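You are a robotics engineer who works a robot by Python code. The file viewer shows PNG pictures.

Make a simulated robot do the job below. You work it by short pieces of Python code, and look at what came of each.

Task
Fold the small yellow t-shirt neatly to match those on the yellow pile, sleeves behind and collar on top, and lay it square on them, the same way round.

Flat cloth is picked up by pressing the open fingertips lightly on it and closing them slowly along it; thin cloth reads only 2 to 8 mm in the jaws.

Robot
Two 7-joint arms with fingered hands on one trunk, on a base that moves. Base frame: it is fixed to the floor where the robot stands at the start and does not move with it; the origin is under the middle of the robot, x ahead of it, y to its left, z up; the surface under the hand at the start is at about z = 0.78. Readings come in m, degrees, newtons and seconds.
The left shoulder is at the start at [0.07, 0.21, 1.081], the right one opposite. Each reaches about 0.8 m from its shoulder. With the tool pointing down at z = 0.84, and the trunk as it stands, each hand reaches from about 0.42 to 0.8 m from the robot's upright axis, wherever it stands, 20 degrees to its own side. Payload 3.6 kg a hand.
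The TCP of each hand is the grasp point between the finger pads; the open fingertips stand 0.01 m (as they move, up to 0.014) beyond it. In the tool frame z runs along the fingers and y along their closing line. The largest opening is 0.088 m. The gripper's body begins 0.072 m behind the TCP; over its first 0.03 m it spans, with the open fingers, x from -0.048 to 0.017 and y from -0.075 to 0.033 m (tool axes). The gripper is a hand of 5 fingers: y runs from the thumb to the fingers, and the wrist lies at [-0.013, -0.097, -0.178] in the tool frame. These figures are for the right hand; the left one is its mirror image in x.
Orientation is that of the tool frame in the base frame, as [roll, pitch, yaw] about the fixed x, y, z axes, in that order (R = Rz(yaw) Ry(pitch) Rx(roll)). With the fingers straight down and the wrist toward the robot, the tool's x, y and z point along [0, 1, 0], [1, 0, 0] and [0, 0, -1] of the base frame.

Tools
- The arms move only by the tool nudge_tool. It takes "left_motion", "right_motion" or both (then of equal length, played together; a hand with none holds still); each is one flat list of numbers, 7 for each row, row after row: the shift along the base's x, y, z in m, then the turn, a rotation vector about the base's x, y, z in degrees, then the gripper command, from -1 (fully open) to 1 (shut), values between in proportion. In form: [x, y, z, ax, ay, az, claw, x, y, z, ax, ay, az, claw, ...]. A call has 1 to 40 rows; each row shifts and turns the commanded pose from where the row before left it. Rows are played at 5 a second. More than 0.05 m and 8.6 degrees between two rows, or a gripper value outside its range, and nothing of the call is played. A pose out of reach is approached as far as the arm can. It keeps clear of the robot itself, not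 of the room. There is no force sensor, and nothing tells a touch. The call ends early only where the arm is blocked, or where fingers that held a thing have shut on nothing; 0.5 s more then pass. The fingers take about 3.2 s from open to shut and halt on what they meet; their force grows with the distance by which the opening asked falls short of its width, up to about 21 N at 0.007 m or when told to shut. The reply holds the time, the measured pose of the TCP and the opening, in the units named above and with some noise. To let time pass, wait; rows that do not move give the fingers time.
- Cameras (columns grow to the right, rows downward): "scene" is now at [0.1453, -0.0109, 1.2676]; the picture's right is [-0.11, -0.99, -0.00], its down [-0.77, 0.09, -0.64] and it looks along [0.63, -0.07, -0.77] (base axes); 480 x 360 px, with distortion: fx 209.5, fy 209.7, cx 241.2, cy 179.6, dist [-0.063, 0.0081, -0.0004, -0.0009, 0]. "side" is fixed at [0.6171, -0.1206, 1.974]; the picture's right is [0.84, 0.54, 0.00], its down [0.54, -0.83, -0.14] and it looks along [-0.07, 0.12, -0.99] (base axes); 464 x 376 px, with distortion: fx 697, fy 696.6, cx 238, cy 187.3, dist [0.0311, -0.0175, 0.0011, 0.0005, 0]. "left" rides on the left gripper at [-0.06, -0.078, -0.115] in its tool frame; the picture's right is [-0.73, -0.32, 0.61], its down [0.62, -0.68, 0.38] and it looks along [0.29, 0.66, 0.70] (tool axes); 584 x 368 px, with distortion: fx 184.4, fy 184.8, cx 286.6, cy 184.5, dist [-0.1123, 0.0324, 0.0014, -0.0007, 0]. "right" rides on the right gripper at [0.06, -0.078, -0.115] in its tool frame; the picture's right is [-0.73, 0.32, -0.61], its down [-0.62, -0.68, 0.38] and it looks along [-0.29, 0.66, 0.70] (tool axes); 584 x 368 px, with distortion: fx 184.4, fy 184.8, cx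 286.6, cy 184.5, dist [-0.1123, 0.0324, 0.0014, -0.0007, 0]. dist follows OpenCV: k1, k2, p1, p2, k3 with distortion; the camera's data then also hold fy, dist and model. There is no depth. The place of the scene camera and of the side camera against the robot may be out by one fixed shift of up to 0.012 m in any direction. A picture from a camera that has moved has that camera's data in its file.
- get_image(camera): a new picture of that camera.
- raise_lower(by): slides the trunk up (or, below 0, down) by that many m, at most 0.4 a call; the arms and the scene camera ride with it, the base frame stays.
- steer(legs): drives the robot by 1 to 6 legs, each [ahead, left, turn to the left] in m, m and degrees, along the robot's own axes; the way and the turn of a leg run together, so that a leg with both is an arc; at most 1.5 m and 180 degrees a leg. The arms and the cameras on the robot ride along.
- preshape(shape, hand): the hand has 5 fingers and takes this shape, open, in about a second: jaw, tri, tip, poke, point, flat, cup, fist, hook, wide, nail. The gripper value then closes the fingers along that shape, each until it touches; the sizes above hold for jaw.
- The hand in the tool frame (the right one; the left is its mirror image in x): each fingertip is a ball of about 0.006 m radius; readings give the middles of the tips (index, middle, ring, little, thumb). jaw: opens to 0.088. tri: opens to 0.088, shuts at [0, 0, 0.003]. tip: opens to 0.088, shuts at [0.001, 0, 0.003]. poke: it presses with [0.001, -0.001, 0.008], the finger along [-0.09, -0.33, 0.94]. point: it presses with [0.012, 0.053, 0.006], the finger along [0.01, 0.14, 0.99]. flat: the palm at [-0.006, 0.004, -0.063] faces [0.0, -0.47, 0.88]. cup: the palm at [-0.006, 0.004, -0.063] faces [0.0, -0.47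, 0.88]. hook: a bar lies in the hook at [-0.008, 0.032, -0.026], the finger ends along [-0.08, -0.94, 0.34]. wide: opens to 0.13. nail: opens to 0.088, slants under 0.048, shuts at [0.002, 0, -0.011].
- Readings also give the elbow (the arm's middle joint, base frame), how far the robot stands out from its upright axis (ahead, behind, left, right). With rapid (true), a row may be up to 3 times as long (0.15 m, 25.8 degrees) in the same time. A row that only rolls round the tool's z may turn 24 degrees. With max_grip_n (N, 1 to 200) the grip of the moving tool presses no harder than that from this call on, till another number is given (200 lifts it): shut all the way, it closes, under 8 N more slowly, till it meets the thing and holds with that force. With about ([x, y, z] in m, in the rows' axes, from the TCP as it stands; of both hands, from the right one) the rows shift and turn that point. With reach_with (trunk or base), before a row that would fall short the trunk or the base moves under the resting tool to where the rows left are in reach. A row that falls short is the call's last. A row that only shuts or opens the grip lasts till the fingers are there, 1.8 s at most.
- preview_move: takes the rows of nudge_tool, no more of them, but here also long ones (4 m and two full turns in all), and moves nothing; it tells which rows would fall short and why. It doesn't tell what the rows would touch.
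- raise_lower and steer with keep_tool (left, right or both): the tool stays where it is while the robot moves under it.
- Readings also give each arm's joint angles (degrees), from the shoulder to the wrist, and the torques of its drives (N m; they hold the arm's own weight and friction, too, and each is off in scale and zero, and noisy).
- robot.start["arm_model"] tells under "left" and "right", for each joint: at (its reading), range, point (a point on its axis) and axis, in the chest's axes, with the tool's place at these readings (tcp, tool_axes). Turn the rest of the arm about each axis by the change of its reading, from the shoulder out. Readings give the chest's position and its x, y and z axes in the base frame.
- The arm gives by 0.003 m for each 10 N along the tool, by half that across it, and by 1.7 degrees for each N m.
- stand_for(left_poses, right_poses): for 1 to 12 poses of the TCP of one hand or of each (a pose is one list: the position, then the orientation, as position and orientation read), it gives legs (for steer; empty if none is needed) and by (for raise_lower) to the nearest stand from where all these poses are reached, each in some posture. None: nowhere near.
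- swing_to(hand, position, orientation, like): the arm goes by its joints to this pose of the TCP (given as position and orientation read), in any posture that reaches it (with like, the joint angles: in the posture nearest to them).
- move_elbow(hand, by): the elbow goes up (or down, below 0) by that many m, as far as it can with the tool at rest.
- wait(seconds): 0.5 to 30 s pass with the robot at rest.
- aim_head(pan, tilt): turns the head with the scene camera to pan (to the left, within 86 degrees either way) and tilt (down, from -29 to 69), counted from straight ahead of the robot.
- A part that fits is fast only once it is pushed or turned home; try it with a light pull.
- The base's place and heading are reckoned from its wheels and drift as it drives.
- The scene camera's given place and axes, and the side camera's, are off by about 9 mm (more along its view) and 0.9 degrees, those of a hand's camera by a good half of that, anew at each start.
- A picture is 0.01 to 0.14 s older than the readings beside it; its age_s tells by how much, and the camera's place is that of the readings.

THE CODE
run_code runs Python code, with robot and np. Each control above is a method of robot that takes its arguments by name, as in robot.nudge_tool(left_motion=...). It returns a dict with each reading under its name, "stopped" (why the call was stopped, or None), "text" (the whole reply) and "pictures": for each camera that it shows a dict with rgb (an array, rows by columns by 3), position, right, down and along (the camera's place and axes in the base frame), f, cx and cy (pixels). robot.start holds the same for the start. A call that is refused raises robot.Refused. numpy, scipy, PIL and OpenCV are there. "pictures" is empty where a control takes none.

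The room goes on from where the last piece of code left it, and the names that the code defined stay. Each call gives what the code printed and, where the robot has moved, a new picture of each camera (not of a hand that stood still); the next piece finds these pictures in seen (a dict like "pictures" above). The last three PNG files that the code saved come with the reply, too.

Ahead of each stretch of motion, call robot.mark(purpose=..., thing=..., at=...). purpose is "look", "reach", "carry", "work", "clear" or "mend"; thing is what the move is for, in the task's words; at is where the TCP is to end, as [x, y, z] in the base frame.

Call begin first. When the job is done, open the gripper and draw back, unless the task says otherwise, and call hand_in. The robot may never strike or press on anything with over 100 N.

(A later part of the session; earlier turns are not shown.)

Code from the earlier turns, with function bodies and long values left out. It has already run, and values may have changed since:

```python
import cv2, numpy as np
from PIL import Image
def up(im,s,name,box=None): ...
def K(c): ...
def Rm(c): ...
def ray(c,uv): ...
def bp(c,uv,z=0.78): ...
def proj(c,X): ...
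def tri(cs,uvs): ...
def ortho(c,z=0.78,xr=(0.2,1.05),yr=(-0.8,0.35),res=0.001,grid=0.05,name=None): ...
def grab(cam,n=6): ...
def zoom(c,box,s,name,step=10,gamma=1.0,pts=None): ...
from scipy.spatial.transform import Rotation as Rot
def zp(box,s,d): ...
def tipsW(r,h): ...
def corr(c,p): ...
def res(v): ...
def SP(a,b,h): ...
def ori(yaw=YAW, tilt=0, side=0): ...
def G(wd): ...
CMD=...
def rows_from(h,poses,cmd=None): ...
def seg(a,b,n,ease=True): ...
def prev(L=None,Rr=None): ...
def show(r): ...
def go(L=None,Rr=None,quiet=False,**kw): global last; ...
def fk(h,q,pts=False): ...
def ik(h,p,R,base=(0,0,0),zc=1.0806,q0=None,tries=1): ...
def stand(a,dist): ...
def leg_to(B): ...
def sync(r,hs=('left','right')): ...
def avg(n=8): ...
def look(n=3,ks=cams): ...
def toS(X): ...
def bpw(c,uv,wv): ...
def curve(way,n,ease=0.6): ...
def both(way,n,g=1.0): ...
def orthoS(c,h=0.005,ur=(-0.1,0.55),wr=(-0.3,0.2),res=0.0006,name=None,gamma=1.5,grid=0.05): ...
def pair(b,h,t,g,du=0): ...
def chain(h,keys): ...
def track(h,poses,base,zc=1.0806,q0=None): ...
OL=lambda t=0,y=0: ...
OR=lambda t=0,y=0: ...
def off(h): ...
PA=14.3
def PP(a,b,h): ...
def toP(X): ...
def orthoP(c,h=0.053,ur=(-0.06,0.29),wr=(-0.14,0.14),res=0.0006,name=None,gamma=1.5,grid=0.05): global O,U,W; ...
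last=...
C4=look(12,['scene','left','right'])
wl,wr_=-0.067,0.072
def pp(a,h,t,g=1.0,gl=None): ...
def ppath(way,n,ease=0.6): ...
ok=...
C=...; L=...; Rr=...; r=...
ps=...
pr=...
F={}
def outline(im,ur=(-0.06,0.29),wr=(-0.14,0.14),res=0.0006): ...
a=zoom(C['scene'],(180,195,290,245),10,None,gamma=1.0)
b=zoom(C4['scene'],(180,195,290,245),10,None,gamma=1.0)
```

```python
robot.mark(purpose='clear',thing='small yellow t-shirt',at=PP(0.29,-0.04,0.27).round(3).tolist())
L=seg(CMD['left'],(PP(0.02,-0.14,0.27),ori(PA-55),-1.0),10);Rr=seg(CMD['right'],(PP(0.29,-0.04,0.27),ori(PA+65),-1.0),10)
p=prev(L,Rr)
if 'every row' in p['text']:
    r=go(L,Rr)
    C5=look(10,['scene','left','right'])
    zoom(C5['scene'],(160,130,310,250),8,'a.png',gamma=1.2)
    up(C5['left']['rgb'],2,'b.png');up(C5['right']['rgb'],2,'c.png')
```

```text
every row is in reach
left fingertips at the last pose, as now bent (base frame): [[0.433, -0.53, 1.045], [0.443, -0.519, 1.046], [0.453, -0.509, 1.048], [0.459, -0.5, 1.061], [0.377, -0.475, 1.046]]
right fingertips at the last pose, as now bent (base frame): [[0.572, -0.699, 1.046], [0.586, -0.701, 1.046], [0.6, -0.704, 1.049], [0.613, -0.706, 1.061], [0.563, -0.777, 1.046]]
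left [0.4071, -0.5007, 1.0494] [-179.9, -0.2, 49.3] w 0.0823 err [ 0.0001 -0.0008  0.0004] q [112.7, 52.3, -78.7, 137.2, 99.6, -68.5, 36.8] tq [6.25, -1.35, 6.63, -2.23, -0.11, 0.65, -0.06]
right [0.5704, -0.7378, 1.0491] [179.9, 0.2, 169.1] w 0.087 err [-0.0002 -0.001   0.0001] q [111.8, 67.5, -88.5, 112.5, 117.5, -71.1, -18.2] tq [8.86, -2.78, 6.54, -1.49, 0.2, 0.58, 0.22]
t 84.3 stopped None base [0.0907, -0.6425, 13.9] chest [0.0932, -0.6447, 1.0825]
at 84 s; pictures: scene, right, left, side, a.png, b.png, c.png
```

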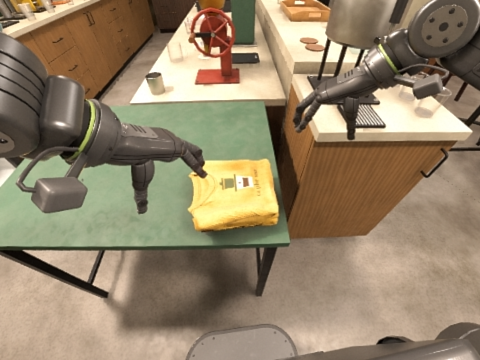

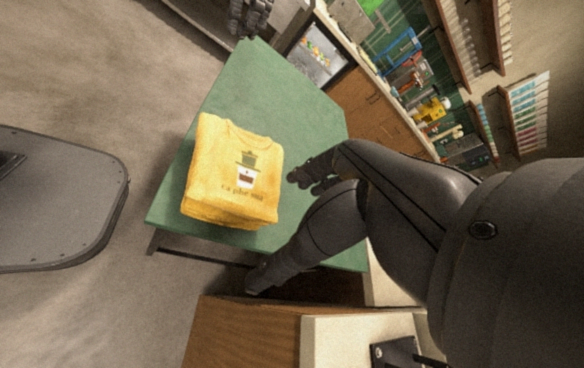

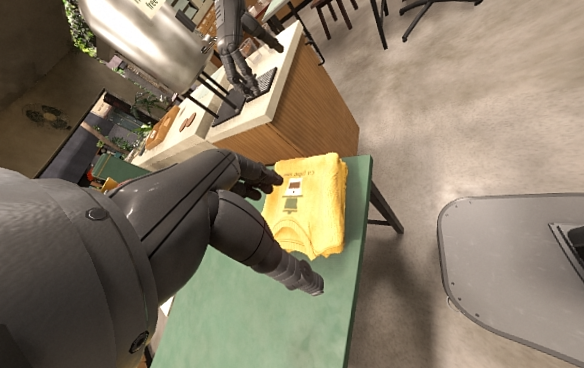

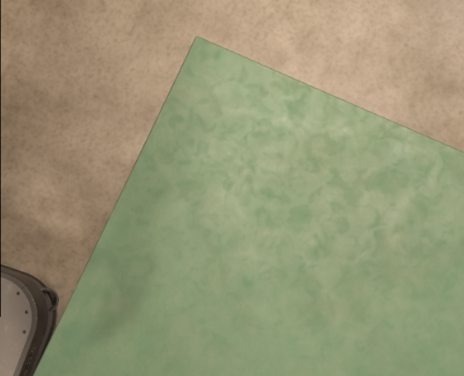

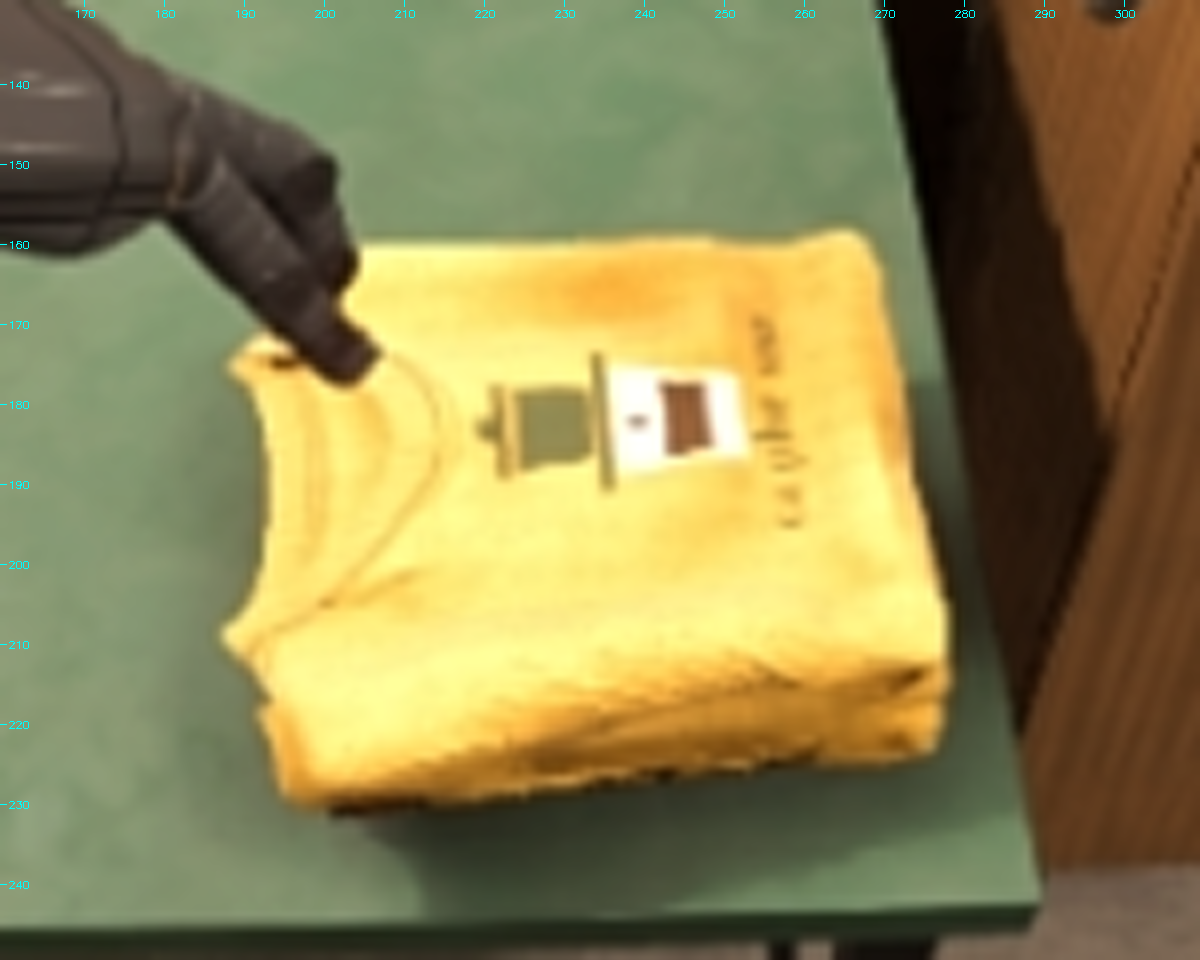

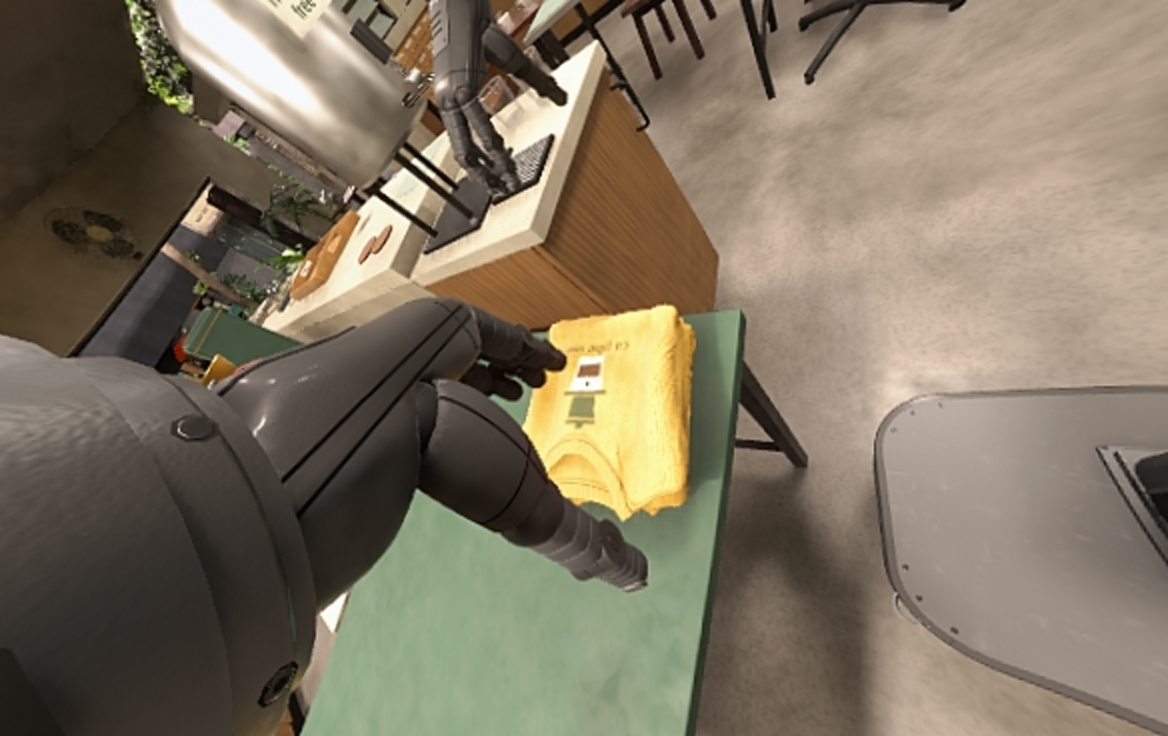

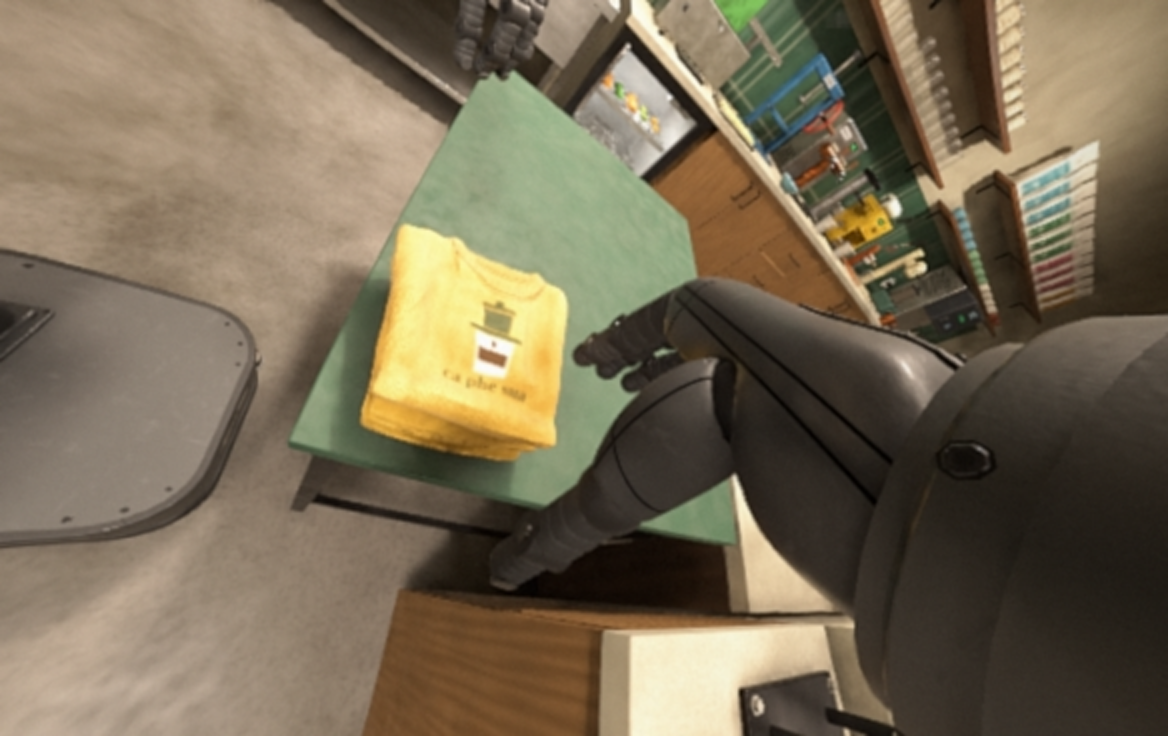

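Request:
hand_in()

```text
Handed in.
```

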